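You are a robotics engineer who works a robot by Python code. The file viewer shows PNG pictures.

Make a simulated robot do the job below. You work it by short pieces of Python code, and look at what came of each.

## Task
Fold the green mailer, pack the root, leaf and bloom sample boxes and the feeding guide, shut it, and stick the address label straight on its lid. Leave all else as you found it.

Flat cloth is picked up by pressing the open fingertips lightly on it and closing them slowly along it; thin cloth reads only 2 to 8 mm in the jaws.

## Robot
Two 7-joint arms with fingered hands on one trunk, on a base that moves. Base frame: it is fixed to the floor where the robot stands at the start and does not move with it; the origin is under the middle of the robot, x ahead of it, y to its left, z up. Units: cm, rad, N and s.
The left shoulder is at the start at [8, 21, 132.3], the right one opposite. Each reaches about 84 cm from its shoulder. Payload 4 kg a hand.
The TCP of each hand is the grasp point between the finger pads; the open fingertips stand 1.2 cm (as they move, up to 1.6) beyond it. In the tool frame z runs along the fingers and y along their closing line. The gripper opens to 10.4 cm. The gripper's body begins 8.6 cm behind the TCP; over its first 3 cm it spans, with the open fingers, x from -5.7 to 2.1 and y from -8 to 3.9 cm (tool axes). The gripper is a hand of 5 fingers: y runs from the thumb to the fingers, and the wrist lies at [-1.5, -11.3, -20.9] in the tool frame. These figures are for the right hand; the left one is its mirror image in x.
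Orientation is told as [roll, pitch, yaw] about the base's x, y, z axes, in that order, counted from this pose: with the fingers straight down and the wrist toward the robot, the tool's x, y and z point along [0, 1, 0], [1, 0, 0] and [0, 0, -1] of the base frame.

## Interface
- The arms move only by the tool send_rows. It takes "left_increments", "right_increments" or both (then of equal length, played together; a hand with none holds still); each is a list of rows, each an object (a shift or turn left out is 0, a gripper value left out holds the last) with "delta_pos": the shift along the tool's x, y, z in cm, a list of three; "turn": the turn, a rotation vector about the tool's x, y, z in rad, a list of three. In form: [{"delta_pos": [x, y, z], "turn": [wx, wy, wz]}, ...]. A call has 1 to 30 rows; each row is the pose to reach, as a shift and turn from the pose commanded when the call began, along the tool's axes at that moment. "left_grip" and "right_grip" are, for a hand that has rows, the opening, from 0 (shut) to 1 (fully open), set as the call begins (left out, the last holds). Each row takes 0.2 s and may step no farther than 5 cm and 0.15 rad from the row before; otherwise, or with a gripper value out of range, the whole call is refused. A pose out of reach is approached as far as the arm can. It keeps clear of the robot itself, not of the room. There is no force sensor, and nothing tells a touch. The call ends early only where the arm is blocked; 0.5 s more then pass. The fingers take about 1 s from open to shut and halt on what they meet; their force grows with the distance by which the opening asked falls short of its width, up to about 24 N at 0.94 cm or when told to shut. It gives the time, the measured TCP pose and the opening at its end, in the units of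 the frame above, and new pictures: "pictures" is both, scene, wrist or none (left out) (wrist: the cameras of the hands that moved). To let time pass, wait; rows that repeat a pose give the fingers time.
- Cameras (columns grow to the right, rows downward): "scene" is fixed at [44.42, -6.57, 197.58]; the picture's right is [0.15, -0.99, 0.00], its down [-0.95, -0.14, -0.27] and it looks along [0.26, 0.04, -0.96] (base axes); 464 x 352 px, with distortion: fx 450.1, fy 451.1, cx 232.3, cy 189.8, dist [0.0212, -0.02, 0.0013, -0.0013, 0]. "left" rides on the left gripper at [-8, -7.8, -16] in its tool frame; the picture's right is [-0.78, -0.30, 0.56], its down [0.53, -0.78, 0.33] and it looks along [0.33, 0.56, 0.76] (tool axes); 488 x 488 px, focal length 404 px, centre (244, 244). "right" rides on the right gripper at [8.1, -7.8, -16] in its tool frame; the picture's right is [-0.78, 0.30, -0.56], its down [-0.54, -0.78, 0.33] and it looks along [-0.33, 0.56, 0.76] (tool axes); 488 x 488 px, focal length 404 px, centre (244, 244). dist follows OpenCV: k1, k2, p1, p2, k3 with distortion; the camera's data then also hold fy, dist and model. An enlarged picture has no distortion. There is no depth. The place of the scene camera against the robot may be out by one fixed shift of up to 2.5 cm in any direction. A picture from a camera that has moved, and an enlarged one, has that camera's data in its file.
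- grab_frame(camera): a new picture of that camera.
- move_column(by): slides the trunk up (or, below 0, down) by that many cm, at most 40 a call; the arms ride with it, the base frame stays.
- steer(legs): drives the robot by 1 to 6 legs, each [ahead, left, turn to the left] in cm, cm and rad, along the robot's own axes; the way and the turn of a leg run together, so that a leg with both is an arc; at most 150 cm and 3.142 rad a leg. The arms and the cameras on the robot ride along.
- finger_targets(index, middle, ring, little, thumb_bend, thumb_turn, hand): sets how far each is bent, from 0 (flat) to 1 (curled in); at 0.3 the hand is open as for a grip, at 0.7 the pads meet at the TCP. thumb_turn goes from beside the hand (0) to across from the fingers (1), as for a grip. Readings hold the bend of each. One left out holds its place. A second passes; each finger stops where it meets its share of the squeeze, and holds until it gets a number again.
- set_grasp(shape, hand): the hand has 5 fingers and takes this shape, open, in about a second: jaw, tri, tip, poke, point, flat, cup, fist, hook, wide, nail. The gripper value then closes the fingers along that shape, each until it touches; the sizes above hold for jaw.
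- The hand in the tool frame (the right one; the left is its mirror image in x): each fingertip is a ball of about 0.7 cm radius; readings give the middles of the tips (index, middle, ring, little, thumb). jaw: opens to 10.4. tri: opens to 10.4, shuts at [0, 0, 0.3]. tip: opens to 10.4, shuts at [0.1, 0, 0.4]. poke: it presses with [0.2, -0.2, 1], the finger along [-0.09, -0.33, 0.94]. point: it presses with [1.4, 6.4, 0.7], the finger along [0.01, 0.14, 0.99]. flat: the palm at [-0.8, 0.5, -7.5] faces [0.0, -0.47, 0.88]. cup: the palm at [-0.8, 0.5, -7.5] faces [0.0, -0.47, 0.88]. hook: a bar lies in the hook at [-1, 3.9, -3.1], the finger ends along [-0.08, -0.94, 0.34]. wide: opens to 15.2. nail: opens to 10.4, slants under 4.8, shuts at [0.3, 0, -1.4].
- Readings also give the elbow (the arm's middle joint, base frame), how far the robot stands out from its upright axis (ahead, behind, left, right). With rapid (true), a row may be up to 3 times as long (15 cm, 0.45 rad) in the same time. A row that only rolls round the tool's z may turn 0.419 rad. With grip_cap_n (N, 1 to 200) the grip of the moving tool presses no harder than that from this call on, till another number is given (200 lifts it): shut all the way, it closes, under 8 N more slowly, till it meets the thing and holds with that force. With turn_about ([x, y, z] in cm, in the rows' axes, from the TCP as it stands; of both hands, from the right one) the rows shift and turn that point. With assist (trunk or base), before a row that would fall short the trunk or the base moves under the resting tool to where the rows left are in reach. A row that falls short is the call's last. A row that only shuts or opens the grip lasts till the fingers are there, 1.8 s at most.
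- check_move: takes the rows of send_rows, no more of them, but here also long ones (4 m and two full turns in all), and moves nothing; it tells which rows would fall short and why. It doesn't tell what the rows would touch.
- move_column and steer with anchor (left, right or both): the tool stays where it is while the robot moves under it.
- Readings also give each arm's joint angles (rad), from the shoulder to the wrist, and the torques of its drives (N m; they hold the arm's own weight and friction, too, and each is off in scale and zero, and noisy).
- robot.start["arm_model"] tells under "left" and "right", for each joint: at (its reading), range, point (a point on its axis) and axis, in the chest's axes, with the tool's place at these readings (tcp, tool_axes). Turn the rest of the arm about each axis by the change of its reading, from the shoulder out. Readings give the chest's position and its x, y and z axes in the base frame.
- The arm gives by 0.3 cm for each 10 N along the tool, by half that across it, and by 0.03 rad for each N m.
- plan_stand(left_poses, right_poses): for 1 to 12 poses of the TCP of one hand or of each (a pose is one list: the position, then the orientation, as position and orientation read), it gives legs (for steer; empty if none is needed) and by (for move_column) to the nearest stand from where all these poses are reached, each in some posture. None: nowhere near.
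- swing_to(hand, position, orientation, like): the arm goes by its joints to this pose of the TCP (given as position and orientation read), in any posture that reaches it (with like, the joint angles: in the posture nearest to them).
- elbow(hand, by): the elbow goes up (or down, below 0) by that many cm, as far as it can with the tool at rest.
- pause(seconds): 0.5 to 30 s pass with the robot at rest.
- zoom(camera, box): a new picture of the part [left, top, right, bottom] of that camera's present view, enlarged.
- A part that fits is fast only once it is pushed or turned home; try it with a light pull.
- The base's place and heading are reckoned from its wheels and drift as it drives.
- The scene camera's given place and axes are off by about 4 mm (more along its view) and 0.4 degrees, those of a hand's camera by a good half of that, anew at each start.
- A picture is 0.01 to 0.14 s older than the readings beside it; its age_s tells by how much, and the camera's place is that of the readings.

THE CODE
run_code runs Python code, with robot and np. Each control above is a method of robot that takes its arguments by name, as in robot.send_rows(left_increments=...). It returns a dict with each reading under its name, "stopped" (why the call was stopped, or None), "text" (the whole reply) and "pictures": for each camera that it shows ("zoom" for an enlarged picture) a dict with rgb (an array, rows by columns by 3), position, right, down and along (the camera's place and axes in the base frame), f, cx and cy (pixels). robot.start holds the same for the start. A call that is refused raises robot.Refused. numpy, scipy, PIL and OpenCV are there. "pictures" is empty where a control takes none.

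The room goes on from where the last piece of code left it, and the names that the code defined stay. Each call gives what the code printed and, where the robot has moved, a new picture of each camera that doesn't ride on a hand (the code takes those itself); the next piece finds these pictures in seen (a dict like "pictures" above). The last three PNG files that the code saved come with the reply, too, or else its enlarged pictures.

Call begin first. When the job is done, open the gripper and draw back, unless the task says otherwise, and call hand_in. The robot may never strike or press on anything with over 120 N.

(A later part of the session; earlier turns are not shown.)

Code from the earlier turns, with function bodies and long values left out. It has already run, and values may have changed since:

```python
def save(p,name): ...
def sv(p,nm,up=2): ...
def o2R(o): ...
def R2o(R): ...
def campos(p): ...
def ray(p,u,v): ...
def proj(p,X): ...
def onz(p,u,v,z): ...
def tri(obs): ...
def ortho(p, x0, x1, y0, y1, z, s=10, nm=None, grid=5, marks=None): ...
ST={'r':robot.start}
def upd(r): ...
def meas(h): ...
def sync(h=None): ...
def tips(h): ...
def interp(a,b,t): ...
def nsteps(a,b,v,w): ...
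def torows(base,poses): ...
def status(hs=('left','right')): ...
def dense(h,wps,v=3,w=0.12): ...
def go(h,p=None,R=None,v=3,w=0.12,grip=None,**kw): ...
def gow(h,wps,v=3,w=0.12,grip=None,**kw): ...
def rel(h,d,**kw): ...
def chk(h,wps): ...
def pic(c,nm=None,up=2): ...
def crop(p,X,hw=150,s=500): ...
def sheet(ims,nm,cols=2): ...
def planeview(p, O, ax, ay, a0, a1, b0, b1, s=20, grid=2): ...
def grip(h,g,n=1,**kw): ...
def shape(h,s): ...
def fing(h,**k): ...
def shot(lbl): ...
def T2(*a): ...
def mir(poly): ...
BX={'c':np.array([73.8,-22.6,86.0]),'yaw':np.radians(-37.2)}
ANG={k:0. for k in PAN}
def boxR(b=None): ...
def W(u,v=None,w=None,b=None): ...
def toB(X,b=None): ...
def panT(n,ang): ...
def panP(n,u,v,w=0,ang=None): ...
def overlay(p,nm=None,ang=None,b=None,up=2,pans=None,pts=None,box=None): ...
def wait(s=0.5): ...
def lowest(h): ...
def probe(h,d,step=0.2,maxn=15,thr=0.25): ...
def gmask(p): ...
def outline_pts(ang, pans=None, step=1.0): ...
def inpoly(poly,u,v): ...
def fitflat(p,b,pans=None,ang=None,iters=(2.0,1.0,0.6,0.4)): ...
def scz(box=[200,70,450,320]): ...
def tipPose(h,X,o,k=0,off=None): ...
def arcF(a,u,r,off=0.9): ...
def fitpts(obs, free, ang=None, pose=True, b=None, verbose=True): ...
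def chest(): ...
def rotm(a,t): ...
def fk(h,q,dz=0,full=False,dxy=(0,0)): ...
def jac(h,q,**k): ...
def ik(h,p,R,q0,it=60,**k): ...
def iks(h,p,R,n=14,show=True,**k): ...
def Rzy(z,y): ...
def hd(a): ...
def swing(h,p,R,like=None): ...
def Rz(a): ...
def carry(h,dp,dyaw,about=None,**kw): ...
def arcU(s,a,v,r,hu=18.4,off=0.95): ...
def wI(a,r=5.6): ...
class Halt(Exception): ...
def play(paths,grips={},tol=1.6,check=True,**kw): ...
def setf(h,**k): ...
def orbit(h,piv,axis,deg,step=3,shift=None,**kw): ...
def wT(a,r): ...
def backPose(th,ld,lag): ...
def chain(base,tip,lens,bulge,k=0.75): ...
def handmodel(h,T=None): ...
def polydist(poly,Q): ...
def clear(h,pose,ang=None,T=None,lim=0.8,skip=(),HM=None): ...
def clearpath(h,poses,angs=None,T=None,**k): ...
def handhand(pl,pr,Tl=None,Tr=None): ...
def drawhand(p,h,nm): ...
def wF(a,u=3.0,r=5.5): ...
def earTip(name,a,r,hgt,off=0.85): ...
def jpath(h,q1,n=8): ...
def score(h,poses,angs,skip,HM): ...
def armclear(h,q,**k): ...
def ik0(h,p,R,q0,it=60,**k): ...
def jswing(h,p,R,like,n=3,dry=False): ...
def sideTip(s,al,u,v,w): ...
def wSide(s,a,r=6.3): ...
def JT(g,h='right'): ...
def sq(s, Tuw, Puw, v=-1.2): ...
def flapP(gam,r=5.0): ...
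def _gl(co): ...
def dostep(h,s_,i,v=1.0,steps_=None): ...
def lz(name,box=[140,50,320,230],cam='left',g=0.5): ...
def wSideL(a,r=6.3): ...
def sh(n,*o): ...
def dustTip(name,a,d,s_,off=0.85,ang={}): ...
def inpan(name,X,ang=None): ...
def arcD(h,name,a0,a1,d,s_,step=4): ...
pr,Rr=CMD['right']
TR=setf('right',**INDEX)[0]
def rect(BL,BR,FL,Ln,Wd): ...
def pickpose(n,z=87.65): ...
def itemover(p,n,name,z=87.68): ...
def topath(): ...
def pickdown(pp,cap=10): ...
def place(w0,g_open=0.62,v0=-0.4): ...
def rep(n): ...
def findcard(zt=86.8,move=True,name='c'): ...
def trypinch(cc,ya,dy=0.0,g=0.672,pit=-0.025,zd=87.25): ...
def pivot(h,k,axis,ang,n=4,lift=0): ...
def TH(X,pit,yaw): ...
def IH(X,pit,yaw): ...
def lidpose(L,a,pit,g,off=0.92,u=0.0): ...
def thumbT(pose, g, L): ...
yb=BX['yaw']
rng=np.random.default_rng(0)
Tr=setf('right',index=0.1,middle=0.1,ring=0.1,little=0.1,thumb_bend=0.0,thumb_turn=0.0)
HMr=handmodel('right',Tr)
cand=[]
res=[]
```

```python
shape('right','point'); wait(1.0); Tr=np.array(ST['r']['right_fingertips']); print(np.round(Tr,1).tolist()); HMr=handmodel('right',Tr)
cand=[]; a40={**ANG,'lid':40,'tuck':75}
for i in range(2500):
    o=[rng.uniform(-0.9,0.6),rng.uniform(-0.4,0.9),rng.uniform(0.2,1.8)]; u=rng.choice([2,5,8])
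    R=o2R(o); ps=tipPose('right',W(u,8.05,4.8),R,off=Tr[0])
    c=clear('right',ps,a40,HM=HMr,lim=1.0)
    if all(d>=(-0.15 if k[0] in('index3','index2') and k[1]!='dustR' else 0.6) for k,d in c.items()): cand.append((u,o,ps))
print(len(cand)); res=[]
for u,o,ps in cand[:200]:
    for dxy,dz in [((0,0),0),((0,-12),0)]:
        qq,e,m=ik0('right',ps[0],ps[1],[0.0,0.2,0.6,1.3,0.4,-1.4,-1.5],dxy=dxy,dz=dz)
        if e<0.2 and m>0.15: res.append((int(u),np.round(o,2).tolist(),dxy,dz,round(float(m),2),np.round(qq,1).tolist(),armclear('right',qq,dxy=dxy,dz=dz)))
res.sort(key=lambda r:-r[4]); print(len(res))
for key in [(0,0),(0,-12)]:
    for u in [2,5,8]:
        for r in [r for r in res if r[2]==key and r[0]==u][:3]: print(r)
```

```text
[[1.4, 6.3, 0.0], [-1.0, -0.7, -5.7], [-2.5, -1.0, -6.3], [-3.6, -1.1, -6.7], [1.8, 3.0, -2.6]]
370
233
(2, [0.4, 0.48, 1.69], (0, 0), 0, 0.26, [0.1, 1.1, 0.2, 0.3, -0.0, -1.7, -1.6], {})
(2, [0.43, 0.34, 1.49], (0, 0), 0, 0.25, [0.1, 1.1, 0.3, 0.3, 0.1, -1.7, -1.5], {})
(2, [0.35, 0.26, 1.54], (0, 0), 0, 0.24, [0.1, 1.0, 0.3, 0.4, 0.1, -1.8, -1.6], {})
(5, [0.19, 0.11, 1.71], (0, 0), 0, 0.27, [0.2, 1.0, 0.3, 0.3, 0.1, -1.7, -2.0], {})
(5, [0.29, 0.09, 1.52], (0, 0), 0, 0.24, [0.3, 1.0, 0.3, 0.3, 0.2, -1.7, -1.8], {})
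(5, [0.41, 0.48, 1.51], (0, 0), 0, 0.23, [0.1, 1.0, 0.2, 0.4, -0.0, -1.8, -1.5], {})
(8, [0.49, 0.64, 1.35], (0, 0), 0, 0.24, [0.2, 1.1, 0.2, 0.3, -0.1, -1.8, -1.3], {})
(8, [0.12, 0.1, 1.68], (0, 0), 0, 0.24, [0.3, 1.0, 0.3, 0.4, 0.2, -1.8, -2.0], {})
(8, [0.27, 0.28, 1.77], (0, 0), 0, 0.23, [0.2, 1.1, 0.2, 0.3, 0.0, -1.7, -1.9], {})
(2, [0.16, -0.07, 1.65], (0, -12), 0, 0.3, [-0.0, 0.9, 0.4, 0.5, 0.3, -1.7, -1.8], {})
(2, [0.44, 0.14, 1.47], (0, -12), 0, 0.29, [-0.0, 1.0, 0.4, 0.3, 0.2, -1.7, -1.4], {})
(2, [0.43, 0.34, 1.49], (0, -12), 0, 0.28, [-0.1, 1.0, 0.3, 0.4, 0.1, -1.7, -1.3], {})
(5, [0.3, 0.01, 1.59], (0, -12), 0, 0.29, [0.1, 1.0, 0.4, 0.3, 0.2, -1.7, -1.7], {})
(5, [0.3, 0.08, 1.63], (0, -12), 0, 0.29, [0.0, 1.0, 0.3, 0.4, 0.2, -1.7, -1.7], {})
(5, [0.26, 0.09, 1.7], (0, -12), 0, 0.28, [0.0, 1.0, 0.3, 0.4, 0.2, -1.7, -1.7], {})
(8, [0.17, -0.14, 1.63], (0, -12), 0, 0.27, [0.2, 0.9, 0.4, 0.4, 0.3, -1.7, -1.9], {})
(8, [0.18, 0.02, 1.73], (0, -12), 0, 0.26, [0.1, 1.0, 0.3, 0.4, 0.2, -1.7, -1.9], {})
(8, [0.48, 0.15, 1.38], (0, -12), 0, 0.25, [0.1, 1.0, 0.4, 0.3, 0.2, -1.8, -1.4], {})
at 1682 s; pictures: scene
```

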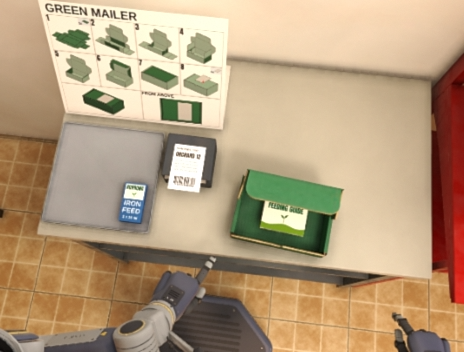

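```python
def thumbpose(L,T,d,pit,g=0.44,u=0.0,off=0.95):
    R=o2R([0,pit,BX['yaw']]); X=W(panP('tuck',u,28+d,-off,{**ANG,'lid':L,'tuck':T}))
    return (X-R@JT(g,'left')[4],R)
seq=[(12.4,62,4.7,0.05),(20,68,4.55,0.05),(30,75,4.4,0.05),(40,82,4.2,-0.02),(48,94,4.0,-0.2),(55,104,3.85,-0.39),(62,104,3.85,-0.52),(68,104,3.85,-0.63)]
for o in [(0.3,0.2,1.55),(0.4,0.3,1.5),(0.4,0.1,1.45)]:
    psr=tipPose('right',W(2,8.05,4.8),o2R(o),off=Tr[0]); qq,e,m=ik0('right',psr[0],psr[1],[0.0,0.2,0.6,1.3,0.4,-1.4,-1.5])
    print(o,np.round(psr[0],1),np.round(qq,2),'%.2f %.2f'%(e,m),clear('right',psr,ANG,HM=HMr,lim=1.0),[handhand(thumbpose(*s_),psr,Tl=JT(0.44,'left')) for s_ in seq[:4]])
for s_ in seq:
    ps=thumbpose(*s_); ang={**ANG,'lid':s_[0],'tuck':s_[1]}; q=inpan('lid',ps[0]+ps[1]@JT(0.44,'left')[1],ang)
    print(s_,np.round(ps[0],1),'finger a %.1f gap %.2f'%(28-q[1],-q[2]-0.92),'tip',np.round(panP('tuck',0,34.6,0,ang),2),clear('left',ps,ang,T=JT(0.44,'left'),lim=0.5))
print(np.round(panP('front',0,-14.1,0.15),2))
```

```text
(0.3, 0.2, 1.55) [ 77.1 -22.9  91.8] [ 0.16  0.99  0.3   0.44  0.13 -1.77 -1.7 ] 0.00 0.24 {('index2', 'back'): 0.5, ('index3', 'back'): 0.1, ('thumb3', 'back'): 0.8, ('index2', 'lid'): 0.8, ('index3', 'lid'): 0.8, ('thumb2', 'lid'): 1.0, ('thumb3', 'lid'): 0.7} [(8.9, 'index2', 'cam'), (8.9, 'index1', 'cam'), (9.2, 'index2', 'palm'), (9.5, 'index2', 'palm')]
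(0.4, 0.3, 1.5) [ 76.7 -22.9  92.3] [ 0.15  1.05  0.27  0.33  0.07 -1.75 -1.55] 0.00 0.25 {('index2', 'back'): 0.7, ('index3', 'back'): 0.1, ('index2', 'lid'): 1.0, ('index3', 'lid'): 1.0, ('thumb3', 'lid'): 0.9} [(6.7, 'index1', 'cam'), (7.0, 'index1', 'cam'), (8.0, 'palm', 'cam'), (9.4, 'palm', 'cam')]
(0.4, 0.1, 1.45) [ 76.4 -23.1  91.1] [ 0.26  1.09  0.35  0.15  0.16 -1.69 -1.66] 0.00 0.12 {('index2', 'back'): 0.7, ('index3', 'back'): 0.1, ('thumb2', 'back'): 0.8, ('thumb3', 'back'): 0.7, ('index2', 'lid'): 1.0, ('index3', 'lid'): 1.0, ('thumb2', 'lid'): 0.7, ('thumb3', 'lid'): 0.6} [(10.5, 'index3', 'palm'), (10.3, 'index3', 'palm'), (10.3, 'index2', 'palm'), (10.5, 'index2', 'palm')]
(12.4, 62, 4.7, 0.05) [ 71.2 -14.4 109.3] finger a -1.5 gap 1.16 tip [ 0.   -1.93 22.61] {('thumb3', 'tuck'): 0.1}
(20, 68, 4.55, 0.05) [ 69.1 -14.2 107.7] finger a -0.3 gap 0.74 tip [ 0.   -3.96 20.59] {('thumb3', 'tuck'): 0.1}
(30, 75, 4.4, 0.05) [ 66.9 -14.1 105.4] finger a 1.2 gap 0.11 tip [ 0.   -5.97 17.67] {('index3', 'lid'): 0.2, ('middle3', 'lid'): 0.2, ('ring3', 'lid'): 0.5, ('thumb3', 'tuck'): 0.1}
(40, 82, 4.2, -0.02) [ 65.3 -14.  103.1] finger a 2.2 gap -0.28 tip [ 0.   -7.22 14.52] {('index3', 'lid'): -0.2, ('middle3', 'lid'): -0.2, ('ring3', 'lid'): 0.1, ('thumb3', 'tuck'): 0.1}
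(48, 94, 4.0, -0.2) [ 64.7 -13.9 101.1] finger a 2.9 gap -0.16 tip [ 0.   -7.12 11.48] {('index3', 'lid'): -0.1, ('middle3', 'lid'): -0.1, ('ring3', 'lid'): 0.2, ('thumb3', 'tuck'): 0.1}
(55, 104, 3.85, -0.39) [ 64.3 -13.9  99.7] finger a 3.2 gap 0.16 tip [ 0.   -6.51  9.19] {('index3', 'lid'): 0.3, ('middle3', 'lid'): 0.2, ('thumb3', 'tuck'): 0.1}
(62, 104, 3.85, -0.52) [ 63.6 -13.9  98.3] finger a 3.2 gap 0.19 tip [ 0.   -6.65  7.51] {('index3', 'lid'): 0.3, ('middle3', 'lid'): 0.2, ('thumb3', 'tuck'): 0.1}
(68, 104, 3.85, -0.63) [ 63.1 -13.8  97.1] finger a 3.2 gap 0.20 tip [ 0.   -6.61  6.07] {('index3', 'lid'): 0.3, ('middle3', 'lid'): 0.3, ('thumb3', 'tuck'): 0.1}
[ 0.   -7.56  7.08]
at 1682 s; pictures: none, as the robot has not moved
```

```python
r=upd(robot.steer(legs=[[0,-10,0]])); print(r['stopped'],{k:v for k,v in r.items() if 'base' in k or 'chest' in k}); sync('left'); sync('right'); status()
Rb=o2R((0.27,0.25,1.5)); psr=tipPose('right',W(2,10.5,7),Rb,off=Tr[0]); p_hi=(psr[0]+[-2,-6,5],Rb)
jswing('right',p_hi[0],Rb,[0.0,0.8,0.4,0.8,0.2,-1.7,-1.6],dry=True)
pthr=[(np.array([55,-38,101.]),o2R([0,0.1,0.6])),(np.array([70,-35,99.]),o2R([0.15,0.2,1.2])),p_hi,psr]
clearpath('right',dense('right',pthr,1.5),lim=2.5); print(chk('right',pthr+[tipPose('right',W(2,8.05,4.8),Rb,off=Tr[0])]))
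```

```text
None {'chest position': [24.59, -7.43, 134.33], 'chest axes': [[1.0, 0.0037, -0.0005], [-0.0037, 1.0, 0.0025], [0.0005, -0.0025, 1.0]]}
left p [46.09 -5.13 95.86] o [ 0.    0.05 -0.35] err [0. 0. 0.] ang 0.000 gap 5.58 q [-1.4  -0.41  0.1   2.25 -0.44 -1.48  0.92]
right p [ 42.3  -51.67  97.76] o [ 0.01 -0.    0.1 ] err [0. 0. 0.] ang 0.000 gap 0.0 q [-0.22 -0.44  1.57  1.95  1.09 -1.67 -1.14]
target q [ 0.01  0.94  0.33  0.81  0.12 -1.99 -1.52] err 0.00 margin 0.02 elbow [ 55.46 -27.89 115.07]
  right clear: index2-innerR -0.8@5, index1-dustR -0.8@6, index2-lid -0.8@7, thumb3-dustR -0.8@7, index2-spineR -0.7@5, index2-sideR -0.6@5, index1-lid -0.6@7, index3-innerR -0.4@5, index2-earBR -0.3@5, index1-sideR -0.2@5, index1-spineR -0.2@5, index3-lid -0.2@7, thumb2-dustR -0.2@7, index3-earBR 0.1@5, index3-sideR 0.3@5, index1-innerR 0.3@5, thumb3-lid 0.3@8, thumb3-sideR 0.4@6, thumb3-spineR 0.4@6, index3-spineR 0.5@5, index1-earBR 0.5@5, index2-dustR 0.5@5, thumb3-innerR 0.5@6, palm-lid 0.5@7, middle1-lid 0.5@7, middle2-lid 0.5@7, palm-dustR 0.5@7, middle1-dustR 0.5@7, middle2-dustR 0.5@7, thumb2-spineR 0.6@6, thumb2-lid 0.6@8, thumb2-sideR 0.7@6, middle1-sideR 0.7@6, middle2-sideR 0.7@6, middle1-spineR 0.8@6, middle2-spineR 0.8@6, index3-back 0.9@7, thumb3-earBR 1.0@6, middle1-earBR 1.0@6, middle2-earBR 1.0@6, index3-earFR 1.2@4, thumb2-innerR 1.2@6, thumb2-earBR 1.3@6, thumb3-earFR 1.4@5, index2-back 1.4@7, middle1-innerR 1.5@6, middle2-innerR 1.5@6, middle1-back 1.6@7, middle2-back 1.6@7, index2-earFR 1.9@4, index3-dustR 1.9@5, ring1-sideR 2.1@6, ring2-sideR 2.1@6, ring1-spineR 2.1@6, ring2-spineR 2.1@6, ring1-lid 2.2@7, ring1-dustR 2.2@7, ring2-dustR 2.2@7, ring2-lid 2.2@7, ring1-earBR 2.3@6, ring2-earBR 2.3@6, index1-back 2.4@6, index3-table 2.5@3, thumb2-earFR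 2.5@5, ring1-back 2.5@6, ring2-back 2.5@7, thumb1-dustR 2.5@7, thumb1-lid 2.7@7, ring1-innerR 2.8@6, ring2-innerR 2.8@6, index1-earFR 2.9@5, middle3-lid 2.9@7, middle3-dustR 2.9@7, thumb3-back 3.0@7
  arm [{}, {}, {}, {}, {}] minz 88.1
  hands (19.7, 'index3', 'index3')
  right clear: index3-dustR -0.0@27, index3-lid -0.0@27, index2-lid 0.4@27, index2-dustR 0.5@27, index1-lid 1.3@26, index1-dustR 1.3@26, thumb3-lid 2.1@28, thumb3-dustR 2.1@28, index3-back 2.3@35
every row is in reach
right fingertips at the last pose, as now bent (base frame): [[75.9, -16.5, 91.1], [79.3, -22.4, 97.5], [80.9, -22.7, 97.8], [82.1, -22.8, 97.8], [76.0, -19.0, 94.5]]
at 1683 s; pictures: scene
```

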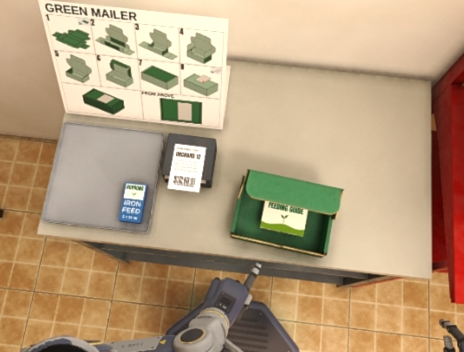

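```python
pthr=[(np.array([55,-40,100.]),o2R([0,0.1,0.6])),tipPose('right',W(17,5,10),o2R([0.15,0.2,1.2]),off=Tr[0]),tipPose('right',W(15,10.5,7.5),Rb,off=Tr[0]),tipPose('right',W(2,10,5.5),Rb,off=Tr[0])]
clearpath('right',dense('right',pthr,1.5),lim=2.5); print(chk('right',pthr)[:200])
gow('right',pthr,v=2.5); wait(0.5); status(['right']); pr=pic('right',''); overlay(pr,'a')
```

```text
right clear: index3-back 2.0@37, index3-lid 2.3@33, index3-earBR 2.4@31, index3-sideR 2.4@31, index2-back 2.4@37, index2-lid 2.4@37
right hand would fall short: row 4, 5, 6 (row 4: joint 1, 2 at its end (1 is at the shoulder); short by 3.5 cm and 0.14 rad; another posture of the arm reaches the last pose; with assist the robot loo
Traceback (most recent call last):
  File "code246", line 3, in <module>
    gow('right',pthr,v=2.5); wait(0.5); status(['right']); pr=pic('right',''); overlay(pr,'a')
    ~~~^^^^^^^^^^^^^^^^^^^^
  File "code6", line 57, in gow
    return play({h:dense(h,wps,v,w)},{h:grip},**kw)
  File "code53", line 12, in play
    if 'every row is in reach' not in t or 'would fall short' in t: raise Halt('CHECK: '+t[:500])
                                                                    ^^^^^^^^^^^^^^^^^^^^^^^^^^^^^
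Halt: CHECK: right hand would fall short: row 13, 14, 15, 16, 17, 18, 19, 20, 21, 22, 23, 24 (row 13: joint 1 at its end (1 is at the shoulder); short by 1.2 cm and 0.035 rad; another posture of the arm reaches the last pose; with assist the robot looks for a place from which the rows are in reach)
right fingertips at the last pose, as now bent (base frame): [[77.8, -16.7, 91.8], [81.2, -22.5, 98.2], [82.8, -22.9, 98.5], [84.1, -22.9, 98.5], [78.0, -19.1, 95.2]]
at 1683 s; pictures: scene
```

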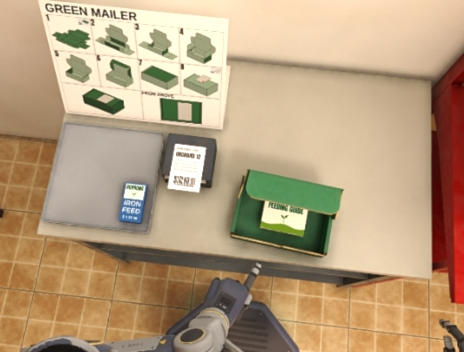

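```python
Rs=o2R([0.1,-0.1,0.9]); jswing('right',[64,-38,101],Rs,[0.0,0.4,0.4,1.3,0.2,-1.7,-1.3],dry=True)
jswing('right',[60,-38,103],o2R([0,-0.3,0.5]),[0.0,0.3,0.4,1.6,0.2,-1.7,-1.0],dry=True)
for dz in [0,-5,-9]:
    ps=tipPose('right',W(2,8.05,4.8),Rb,off=Tr[0]); print(dz,[np.round(x,2) for x in ik0('right',ps[0],Rb,[0.0,0.8,0.4,0.8,0.2,-1.7,-1.6],dz=dz)])
```

```text
target q [ 0.32  0.38  0.5   1.68  0.65 -2.01 -1.32] err 4.07 margin 0.00 elbow [ 41.83 -30.42 105.84]
  right clear: wrist-shelf2 1.1@9
  arm [{}, {}, {}, {'shelf2': 4.6}, {'shelf2': 0.6}] minz 94.4
  hands (24.9, 'index3', 'index3')
target q [ 0.28 -0.02  0.67  2.06  0.97 -1.74 -1.12] err 0.00 margin 0.26 elbow [ 30.59 -26.51 104.35]
  right clear: ok
  arm [{}, {}, {}, {}, {'shelf2': 5.9}] minz 97.1
  hands (23.2, 'cam', 'cam')
0 [array([-0.1 ,  0.85,  0.35,  0.71,  0.14, -1.77, -1.46]), np.float64(0.0), np.float64(0.23)]
-5 [array([-0.12,  0.88,  0.35,  0.83,  0.14, -1.91, -1.42]), np.float64(0.0), np.float64(0.09)]
-9 [array([-0.13,  0.92,  0.35,  0.9 ,  0.15, -2.01, -1.38]), np.float64(0.39), np.float64(0.0)]
at 1683 s; pictures: none, as the robot has not moved
```

```python
upd(robot.move_column(by=4)); sync('left'); sync('right')
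jswing('right',[60,-37,103],o2R([0,-0.3,0.5]),[0.0,0.3,0.4,1.6,0.2,-1.7,-1.0],n=3); status(['right'])
pthr=[tipPose('right',W(17,7,9),o2R([0.1,-0.05,1.0]),off=Tr[0]),tipPose('right',W(14,10.5,7),o2R([0.2,0.1,1.35]),off=Tr[0]),tipPose('right',W(2,10,5.5),Rb,off=Tr[0])]
clearpath('right',dense('right',pthr,1.5),lim=2.5); print(chk('right',pthr)[:300])
```

```text
target q [ 0.29 -0.13  0.59  1.99  0.99 -1.59 -1.19] err 0.00 margin 0.42 elbow [ 27.33 -25.53 108.46]
  right clear: ok
  arm [{}, {}, {}, {}, {}] minz 100.0
  hands (22.2, 'cam', 'cam')
right p [ 60.   -37.   103.05] o [ 0.  -0.3  0.5] err [0.   0.   0.05] ang 0.003 gap 0.0 q [ 0.3  -0.14  0.59  1.99  1.   -1.58 -1.2 ]
  right clear: index3-back 2.0@23, index3-sideR 2.4@16, index3-lid 2.4@17, index2-back 2.4@23, index2-lid 2.4@23
every row is in reach
right fingertips at the last pose, as now bent (base frame): [[77.8, -16.8, 91.7], [81.3, -22.6, 98.1], [82.8, -23.0, 98.4], [84.1, -23.1, 98.4], [78.0, -19.2, 95.1]]
at 1688 s; pictures: scene
```

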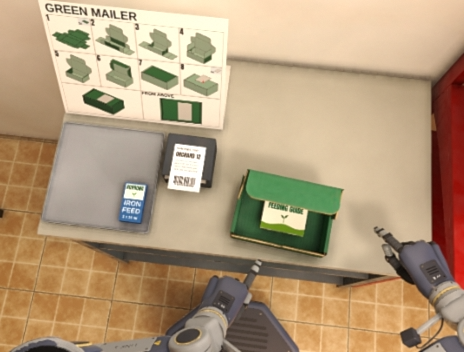

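```python
gow('right',pthr,v=2.5); wait(0.5); status(['right']); pr=pic('right',''); overlay(pr,'a')
shape('left','jaw'); grip('left',0.44,grip_cap_n=15)
pl0=thumbpose(12.4,62,4.7,0.05,off=3.5)
pthl=[(W(-8,-16,24),o2R([0,0,-0.2])),(W(-2,-8,28.5),o2R([0,0.05,yb])),pl0]
clearpath('left',dense('left',pthl,1.5),lim=2.5); print(chk('left',pthl+[thumbpose(*s_) for s_ in seq])[:400]); status(['left'])
```

```text
right p [ 79.07 -22.88  92.75] o [0.27 0.25 1.5 ] err [ 0.33  0.19 -0.13] ang 0.004 gap 0.0 q [-0.    0.94  0.14  0.43  0.29 -1.59 -1.47]
  left clear: ok
every row is in reach
left fingertips at the last pose, as now bent (base frame): [[65.7, -14.7, 98.6], [65.9, -13.0, 98.6], [65.8, -11.4, 99.0], [65.3, -9.7, 100.0], [60.9, -13.7, 95.2]]
left p [46.1  -5.01 99.92] o [ 0.    0.05 -0.35] err [ 0.02 -0.06  0.05] ang 0.002 gap 4.56 q [-1.4  -0.41  0.09  2.25 -0.45 -1.49  0.93]
at 1696 s; pictures: scene, a.png
```

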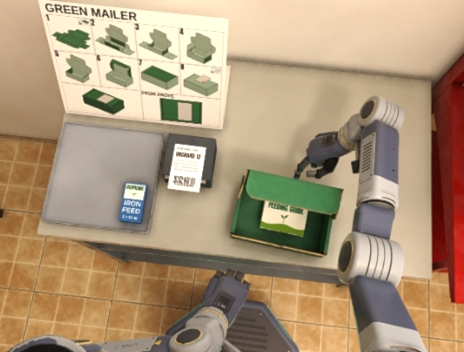

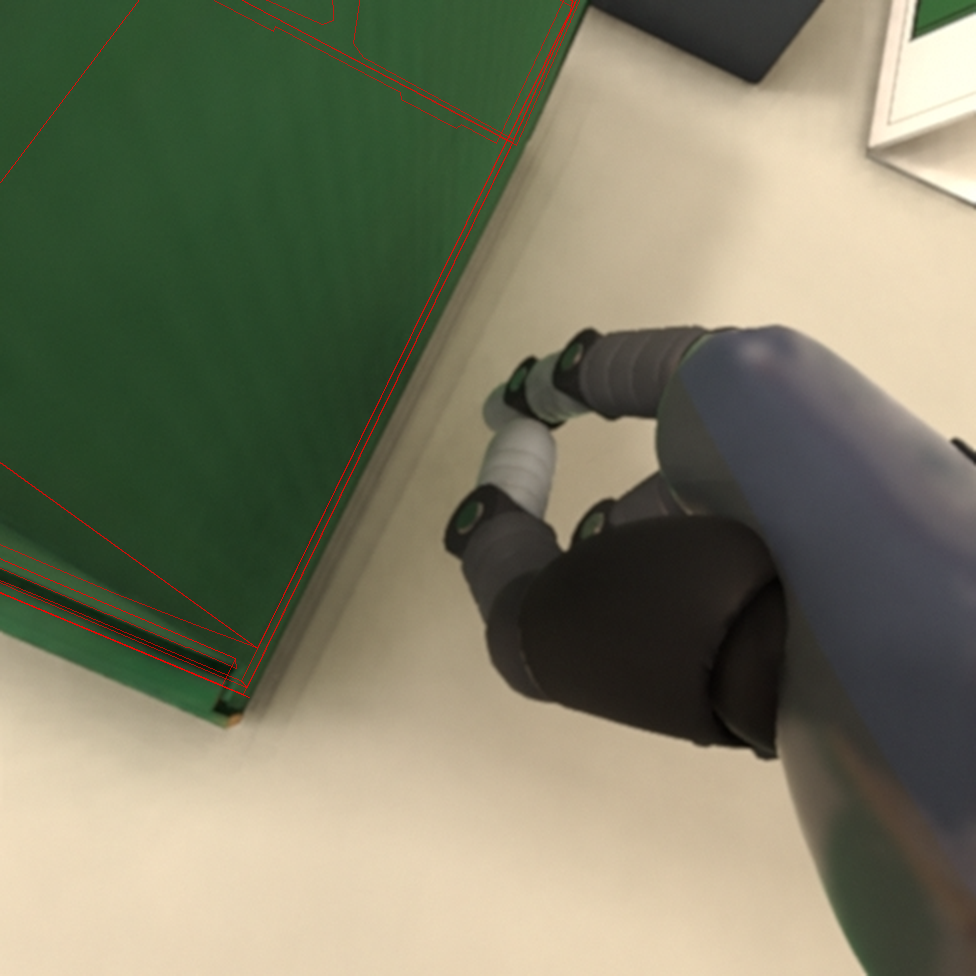

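```python
Rb=o2R((0.33,0.25,1.5)); gow('right',[tipPose('right',W(1.5,8.2,4.8),Rb,off=Tr[0])],v=0.6); wait(0.5); print(toB(tips('right')[0]))
gow('left',pthl,v=2.2); wait(0.5); status(); pl=pic('left',''); overlay(pl,'a'); overlay(pic('right',''),'b')
```

```text
[1.54 8.23 4.84]
left p [ 71.82 -14.34 111.73] o [ 0.    0.05 -0.07] err [-0.06  0.09  0.01] ang 0.002 gap 4.57 q [-0.98  0.67  0.35  1.59 -0.53 -1.66  0.37]
right p [ 76.92 -22.44  92.11] o [0.33 0.25 1.5 ] err [-0.04  0.02  0.01] ang 0.002 gap 0.0 q [-0.01  0.89  0.14  0.47  0.3  -1.64 -1.44]
at 1703 s; pictures: scene, a.png, b.png
```

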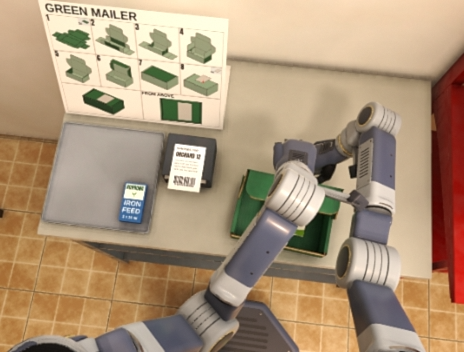

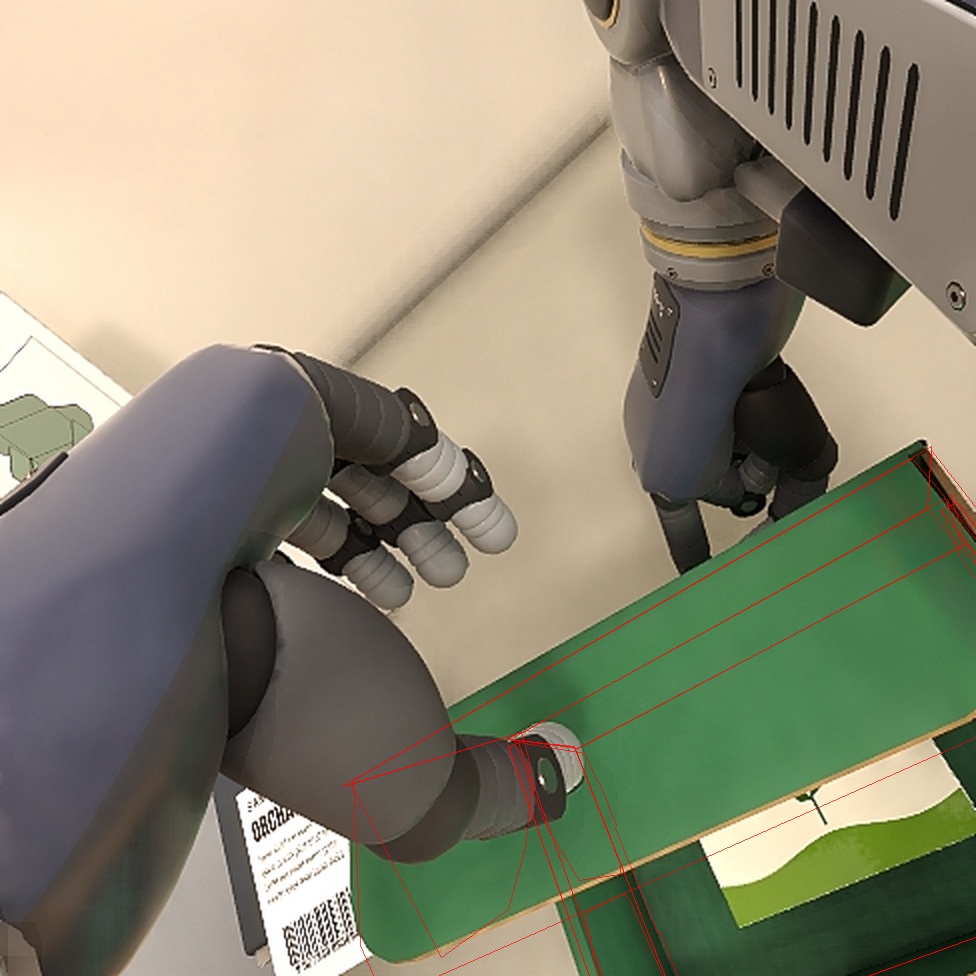

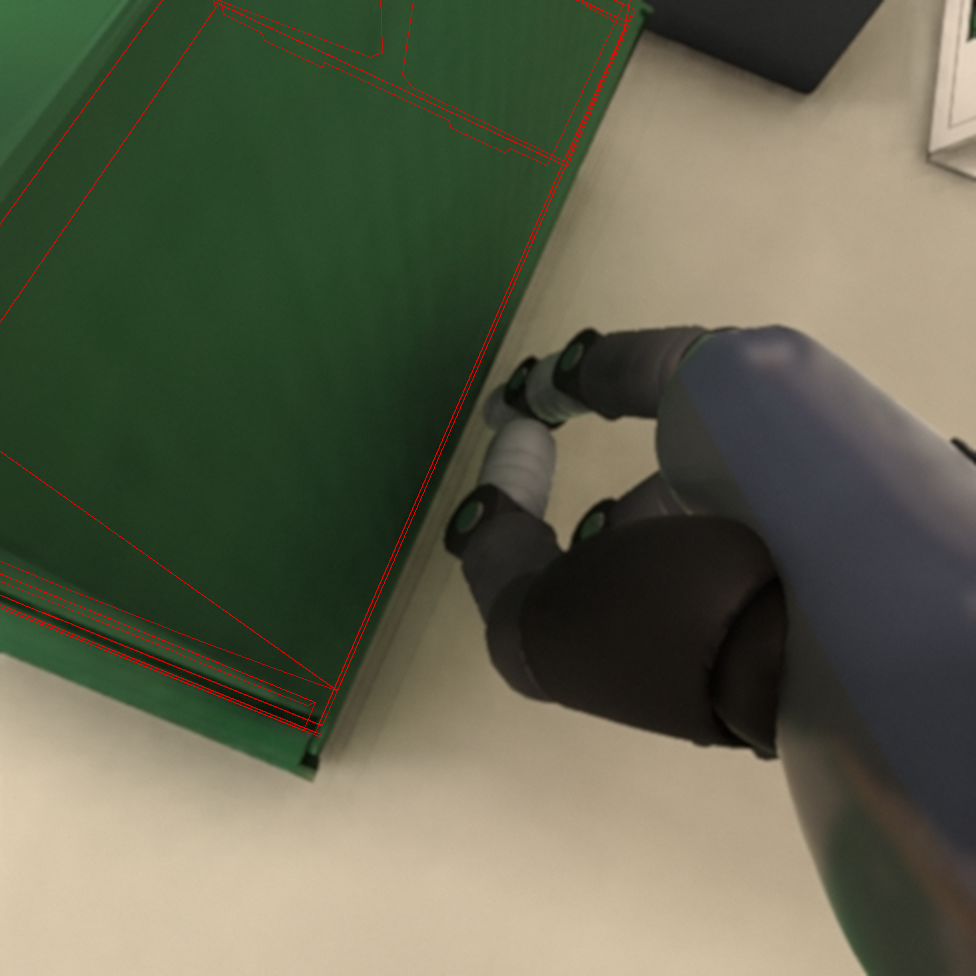

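```python
BX['c']=BX['c']+[0.2,-0.15,0]
seq=[(12.4,62,4.45,0.05),(20,68,4.3,0.05),(30,75,4.2,0.03),(40,82,4.05,-0.07),(48,94,3.9,-0.23),(55,104,3.75,-0.38),(62,104,3.75,-0.51),(68,104,3.75,-0.62)]
gow('left',[thumbpose(*s_) for s_ in seq[:3]],v=0.6,w=0.05); wait(0.5)
a_={**ANG,'lid':30,'tuck':75}; overlay(pic('left',''),'a',ang=a_)
gow('left',[thumbpose(*seq[3])],v=0.6,w=0.05); wait(0.5); status()
a_={**ANG,'lid':40,'tuck':82}; overlay(pic('left',''),'b',ang=a_); overlay(pic('right',''),'c',ang=a_)
```

```text
left p [ 65.87 -14.06 103.45] o [ 0.   -0.07 -0.07] err [0.23 0.08 0.14] ang 0.005 gap 4.53 q [-1.15  0.3   0.3   1.73 -0.56 -1.46  0.67]
right p [ 76.89 -22.41  92.14] o [0.33 0.25 1.5 ] err [-0.07  0.05  0.04] ang 0.002 gap 0.0 q [-0.01  0.9   0.14  0.47  0.3  -1.63 -1.44]
at 1709 s; pictures: scene, a.png, b.png, c.png
```

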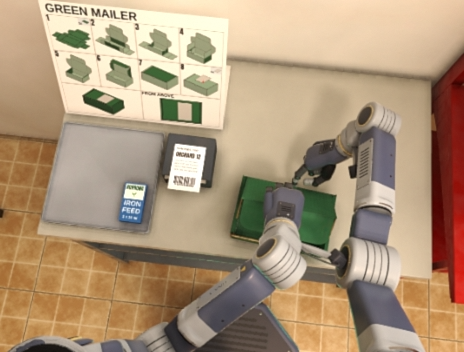

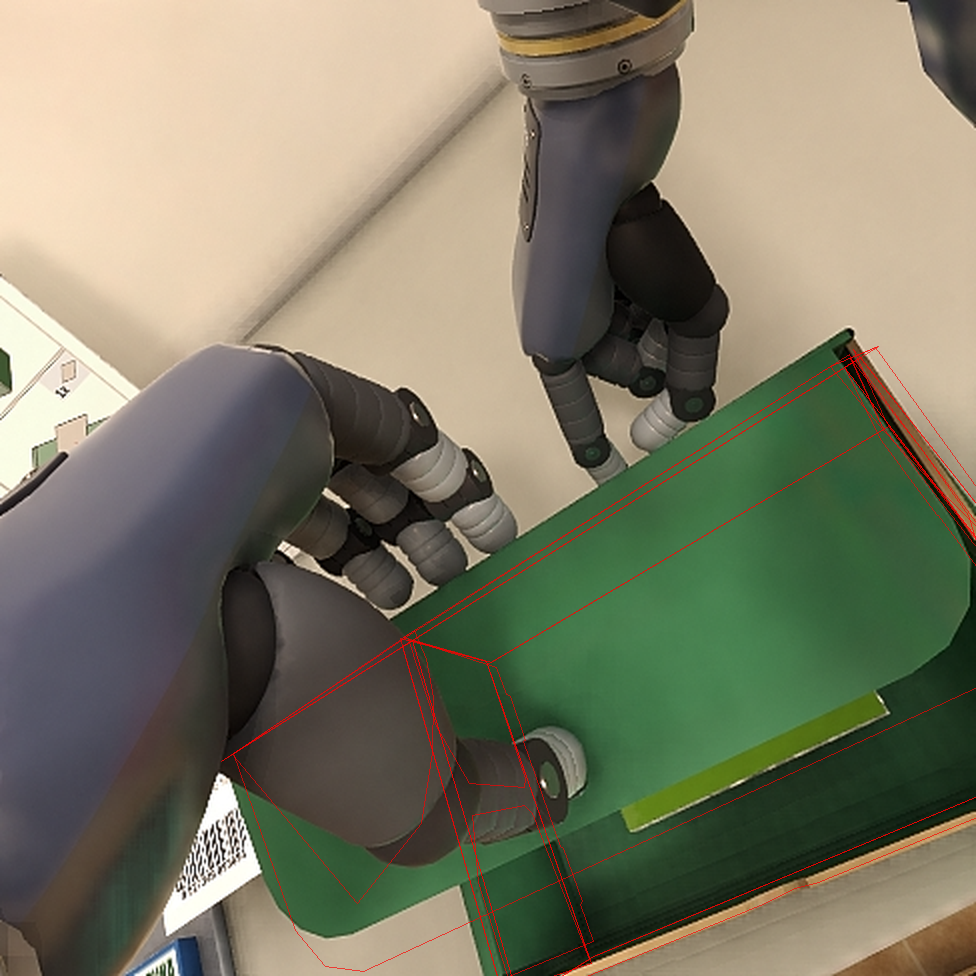

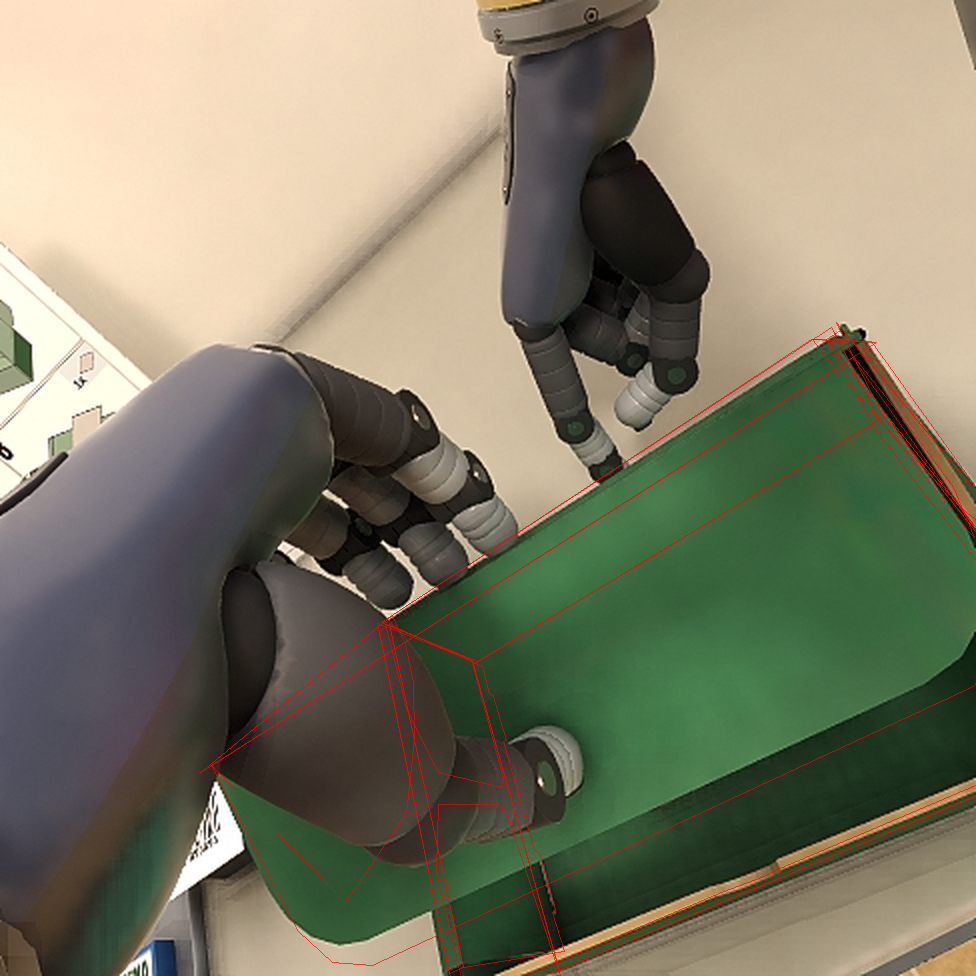

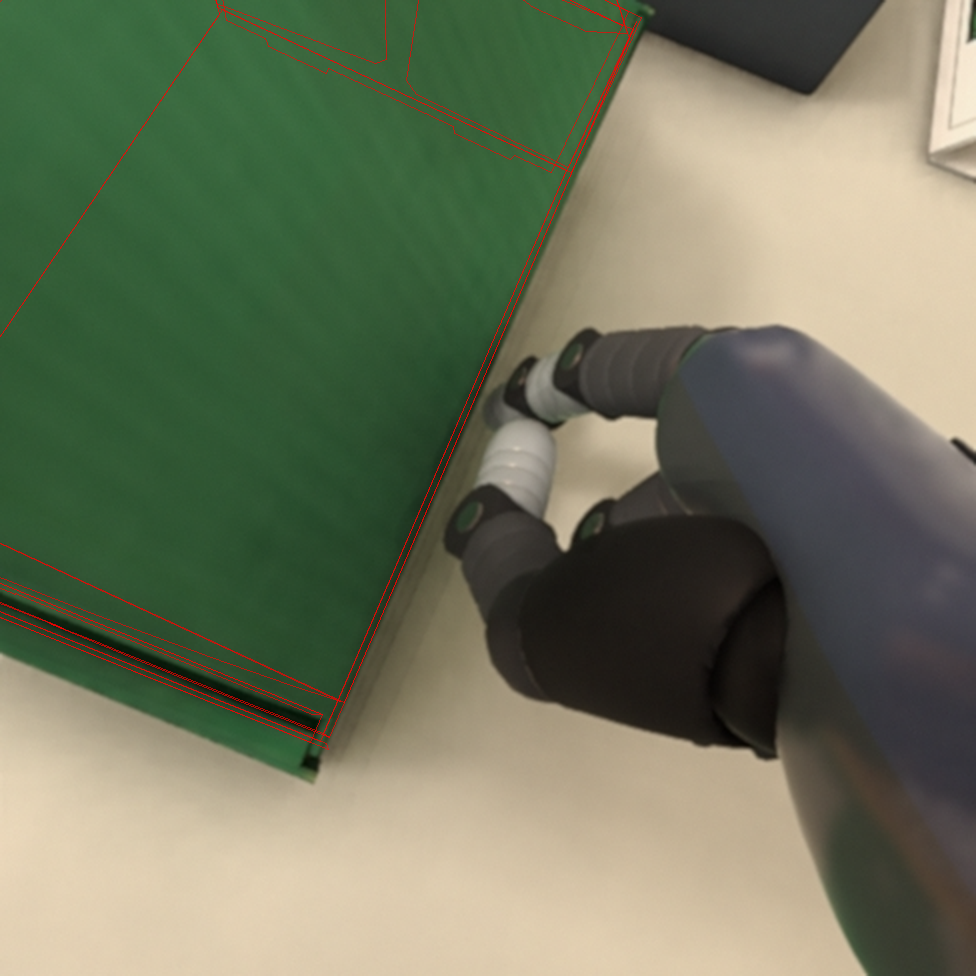

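```python
gow('left',[thumbpose(*s_) for s_ in seq[4:6]],v=0.5,w=0.04); wait(0.5); status()
a_={**ANG,'lid':55,'tuck':104}; pl=pic('left',''); overlay(pl,'a',ang=a_,pans=['lid','tuck','front','sideR','dustR']); overlay(pic('right',''),'b',ang=a_,pans=['lid','back'])
lz('c',[215,165,345,262],cam='scene',g=0.7)
```

```text
left p [ 64.54 -14.    99.81] o [-0.   -0.38 -0.07] err [-0.01  0.07  0.08] ang 0.005 gap 4.61 q [-1.26  0.04  0.19  1.69 -0.89 -1.18  1.11]
right p [ 76.91 -22.4   92.08] o [0.33 0.25 1.5 ] err [-0.05  0.06 -0.02] ang 0.002 gap 0.0 q [-0.01  0.9   0.14  0.47  0.3  -1.63 -1.44]
at 1712 s; pictures: scene, a.png, b.png, c.png
```

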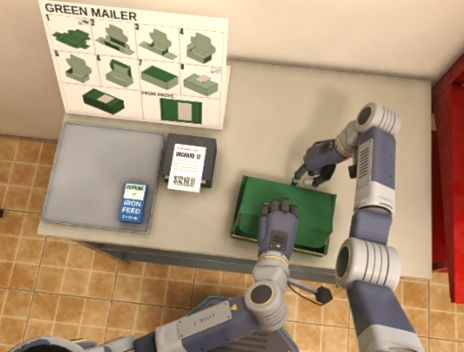

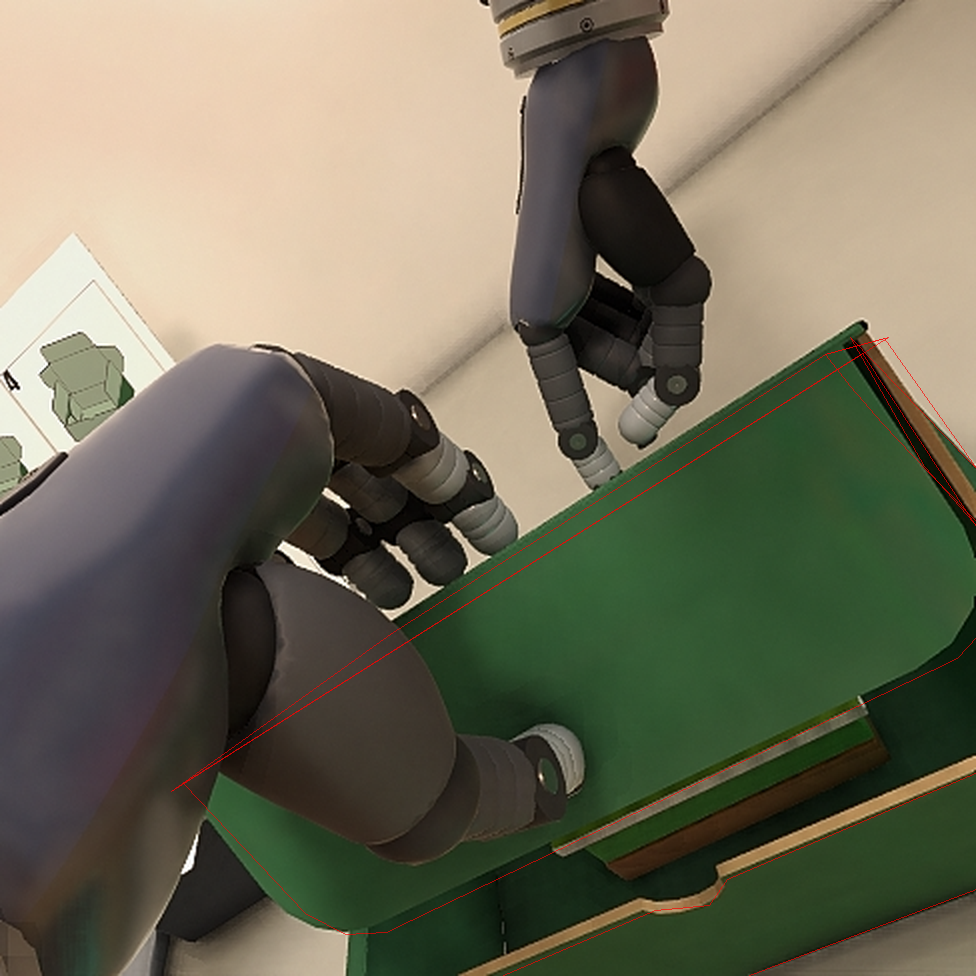

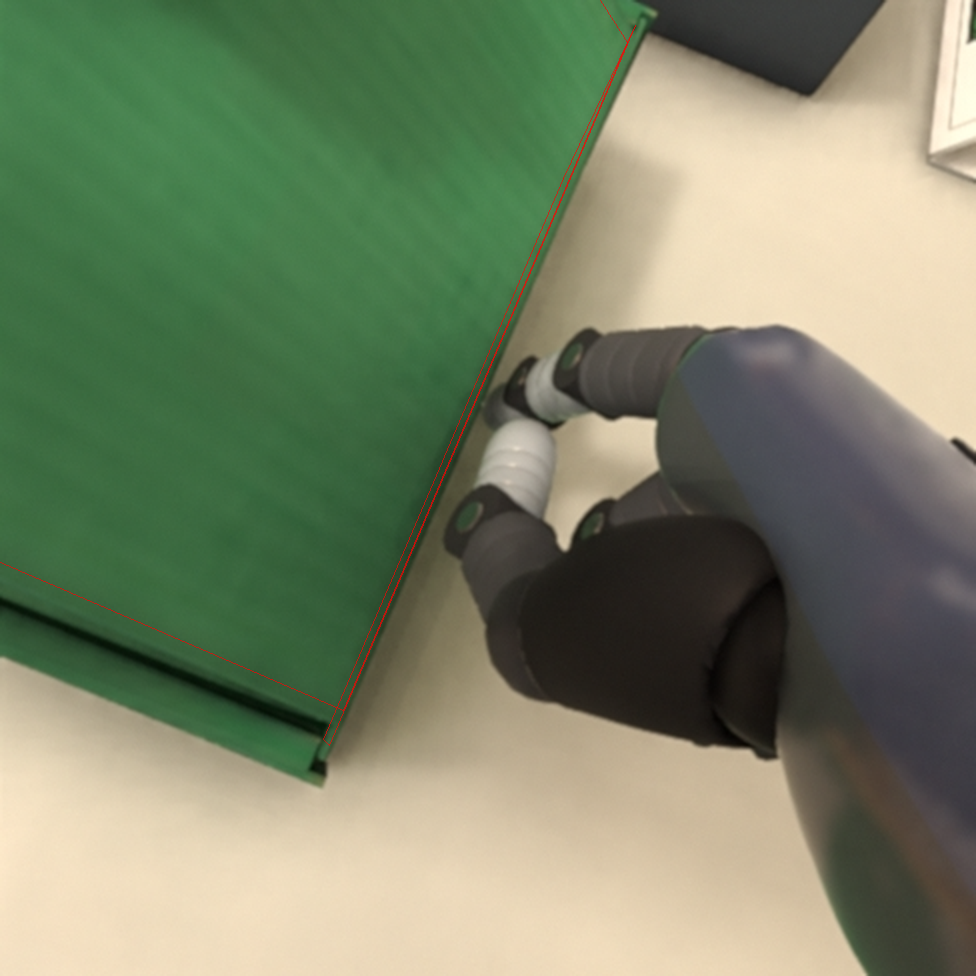

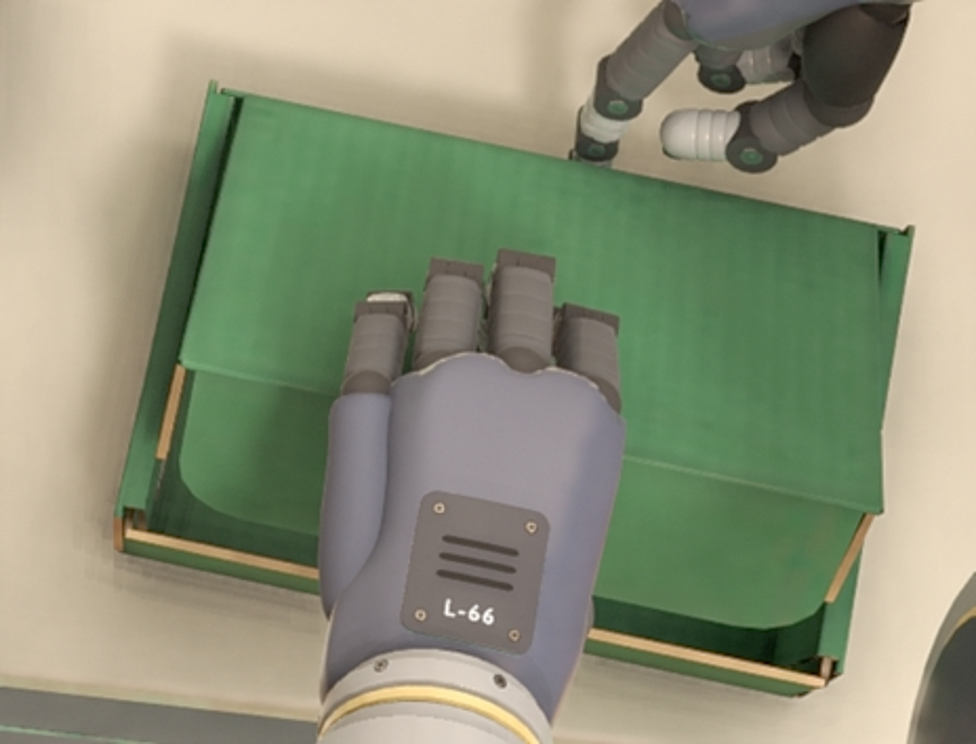

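```python
gow('left',[thumbpose(62,103,3.75,-0.5)],v=0.5,w=0.04); wait(0.5)
overlay(pic('left',''),'a',ang={**ANG,'lid':62,'tuck':103},pans=['tuck','front'])
gow('left',[thumbpose(66,102,3.7,-0.55),thumbpose(70.5,100,3.6,-0.58)],v=0.4,w=0.04); wait(0.5); status(['left']); print(np.round(toB(tips('left')),2))
overlay(pic('left',''),'b',ang={**ANG,'lid':70.5,'tuck':100},pans=['tuck','front']); lz('c',[215,165,345,262],cam='scene',g=0.7)
```

```text
left p [ 63.09 -14.06  96.82] o [ 0.   -0.58 -0.07] err [-0.06 -0.09  0.11] ang 0.006 gap 4.54 q [-1.32 -0.05  0.11  1.54 -1.22 -1.13  1.49]
[[ 0.71 -2.37 11.95]
 [-1.02 -2.3  11.95]
 [-2.54 -2.79 12.19]
 [-4.25 -3.49 13.2 ]
 [ 0.08 -7.48  8.71]]
at 1716 s; pictures: scene, a.png, b.png, c.png
```

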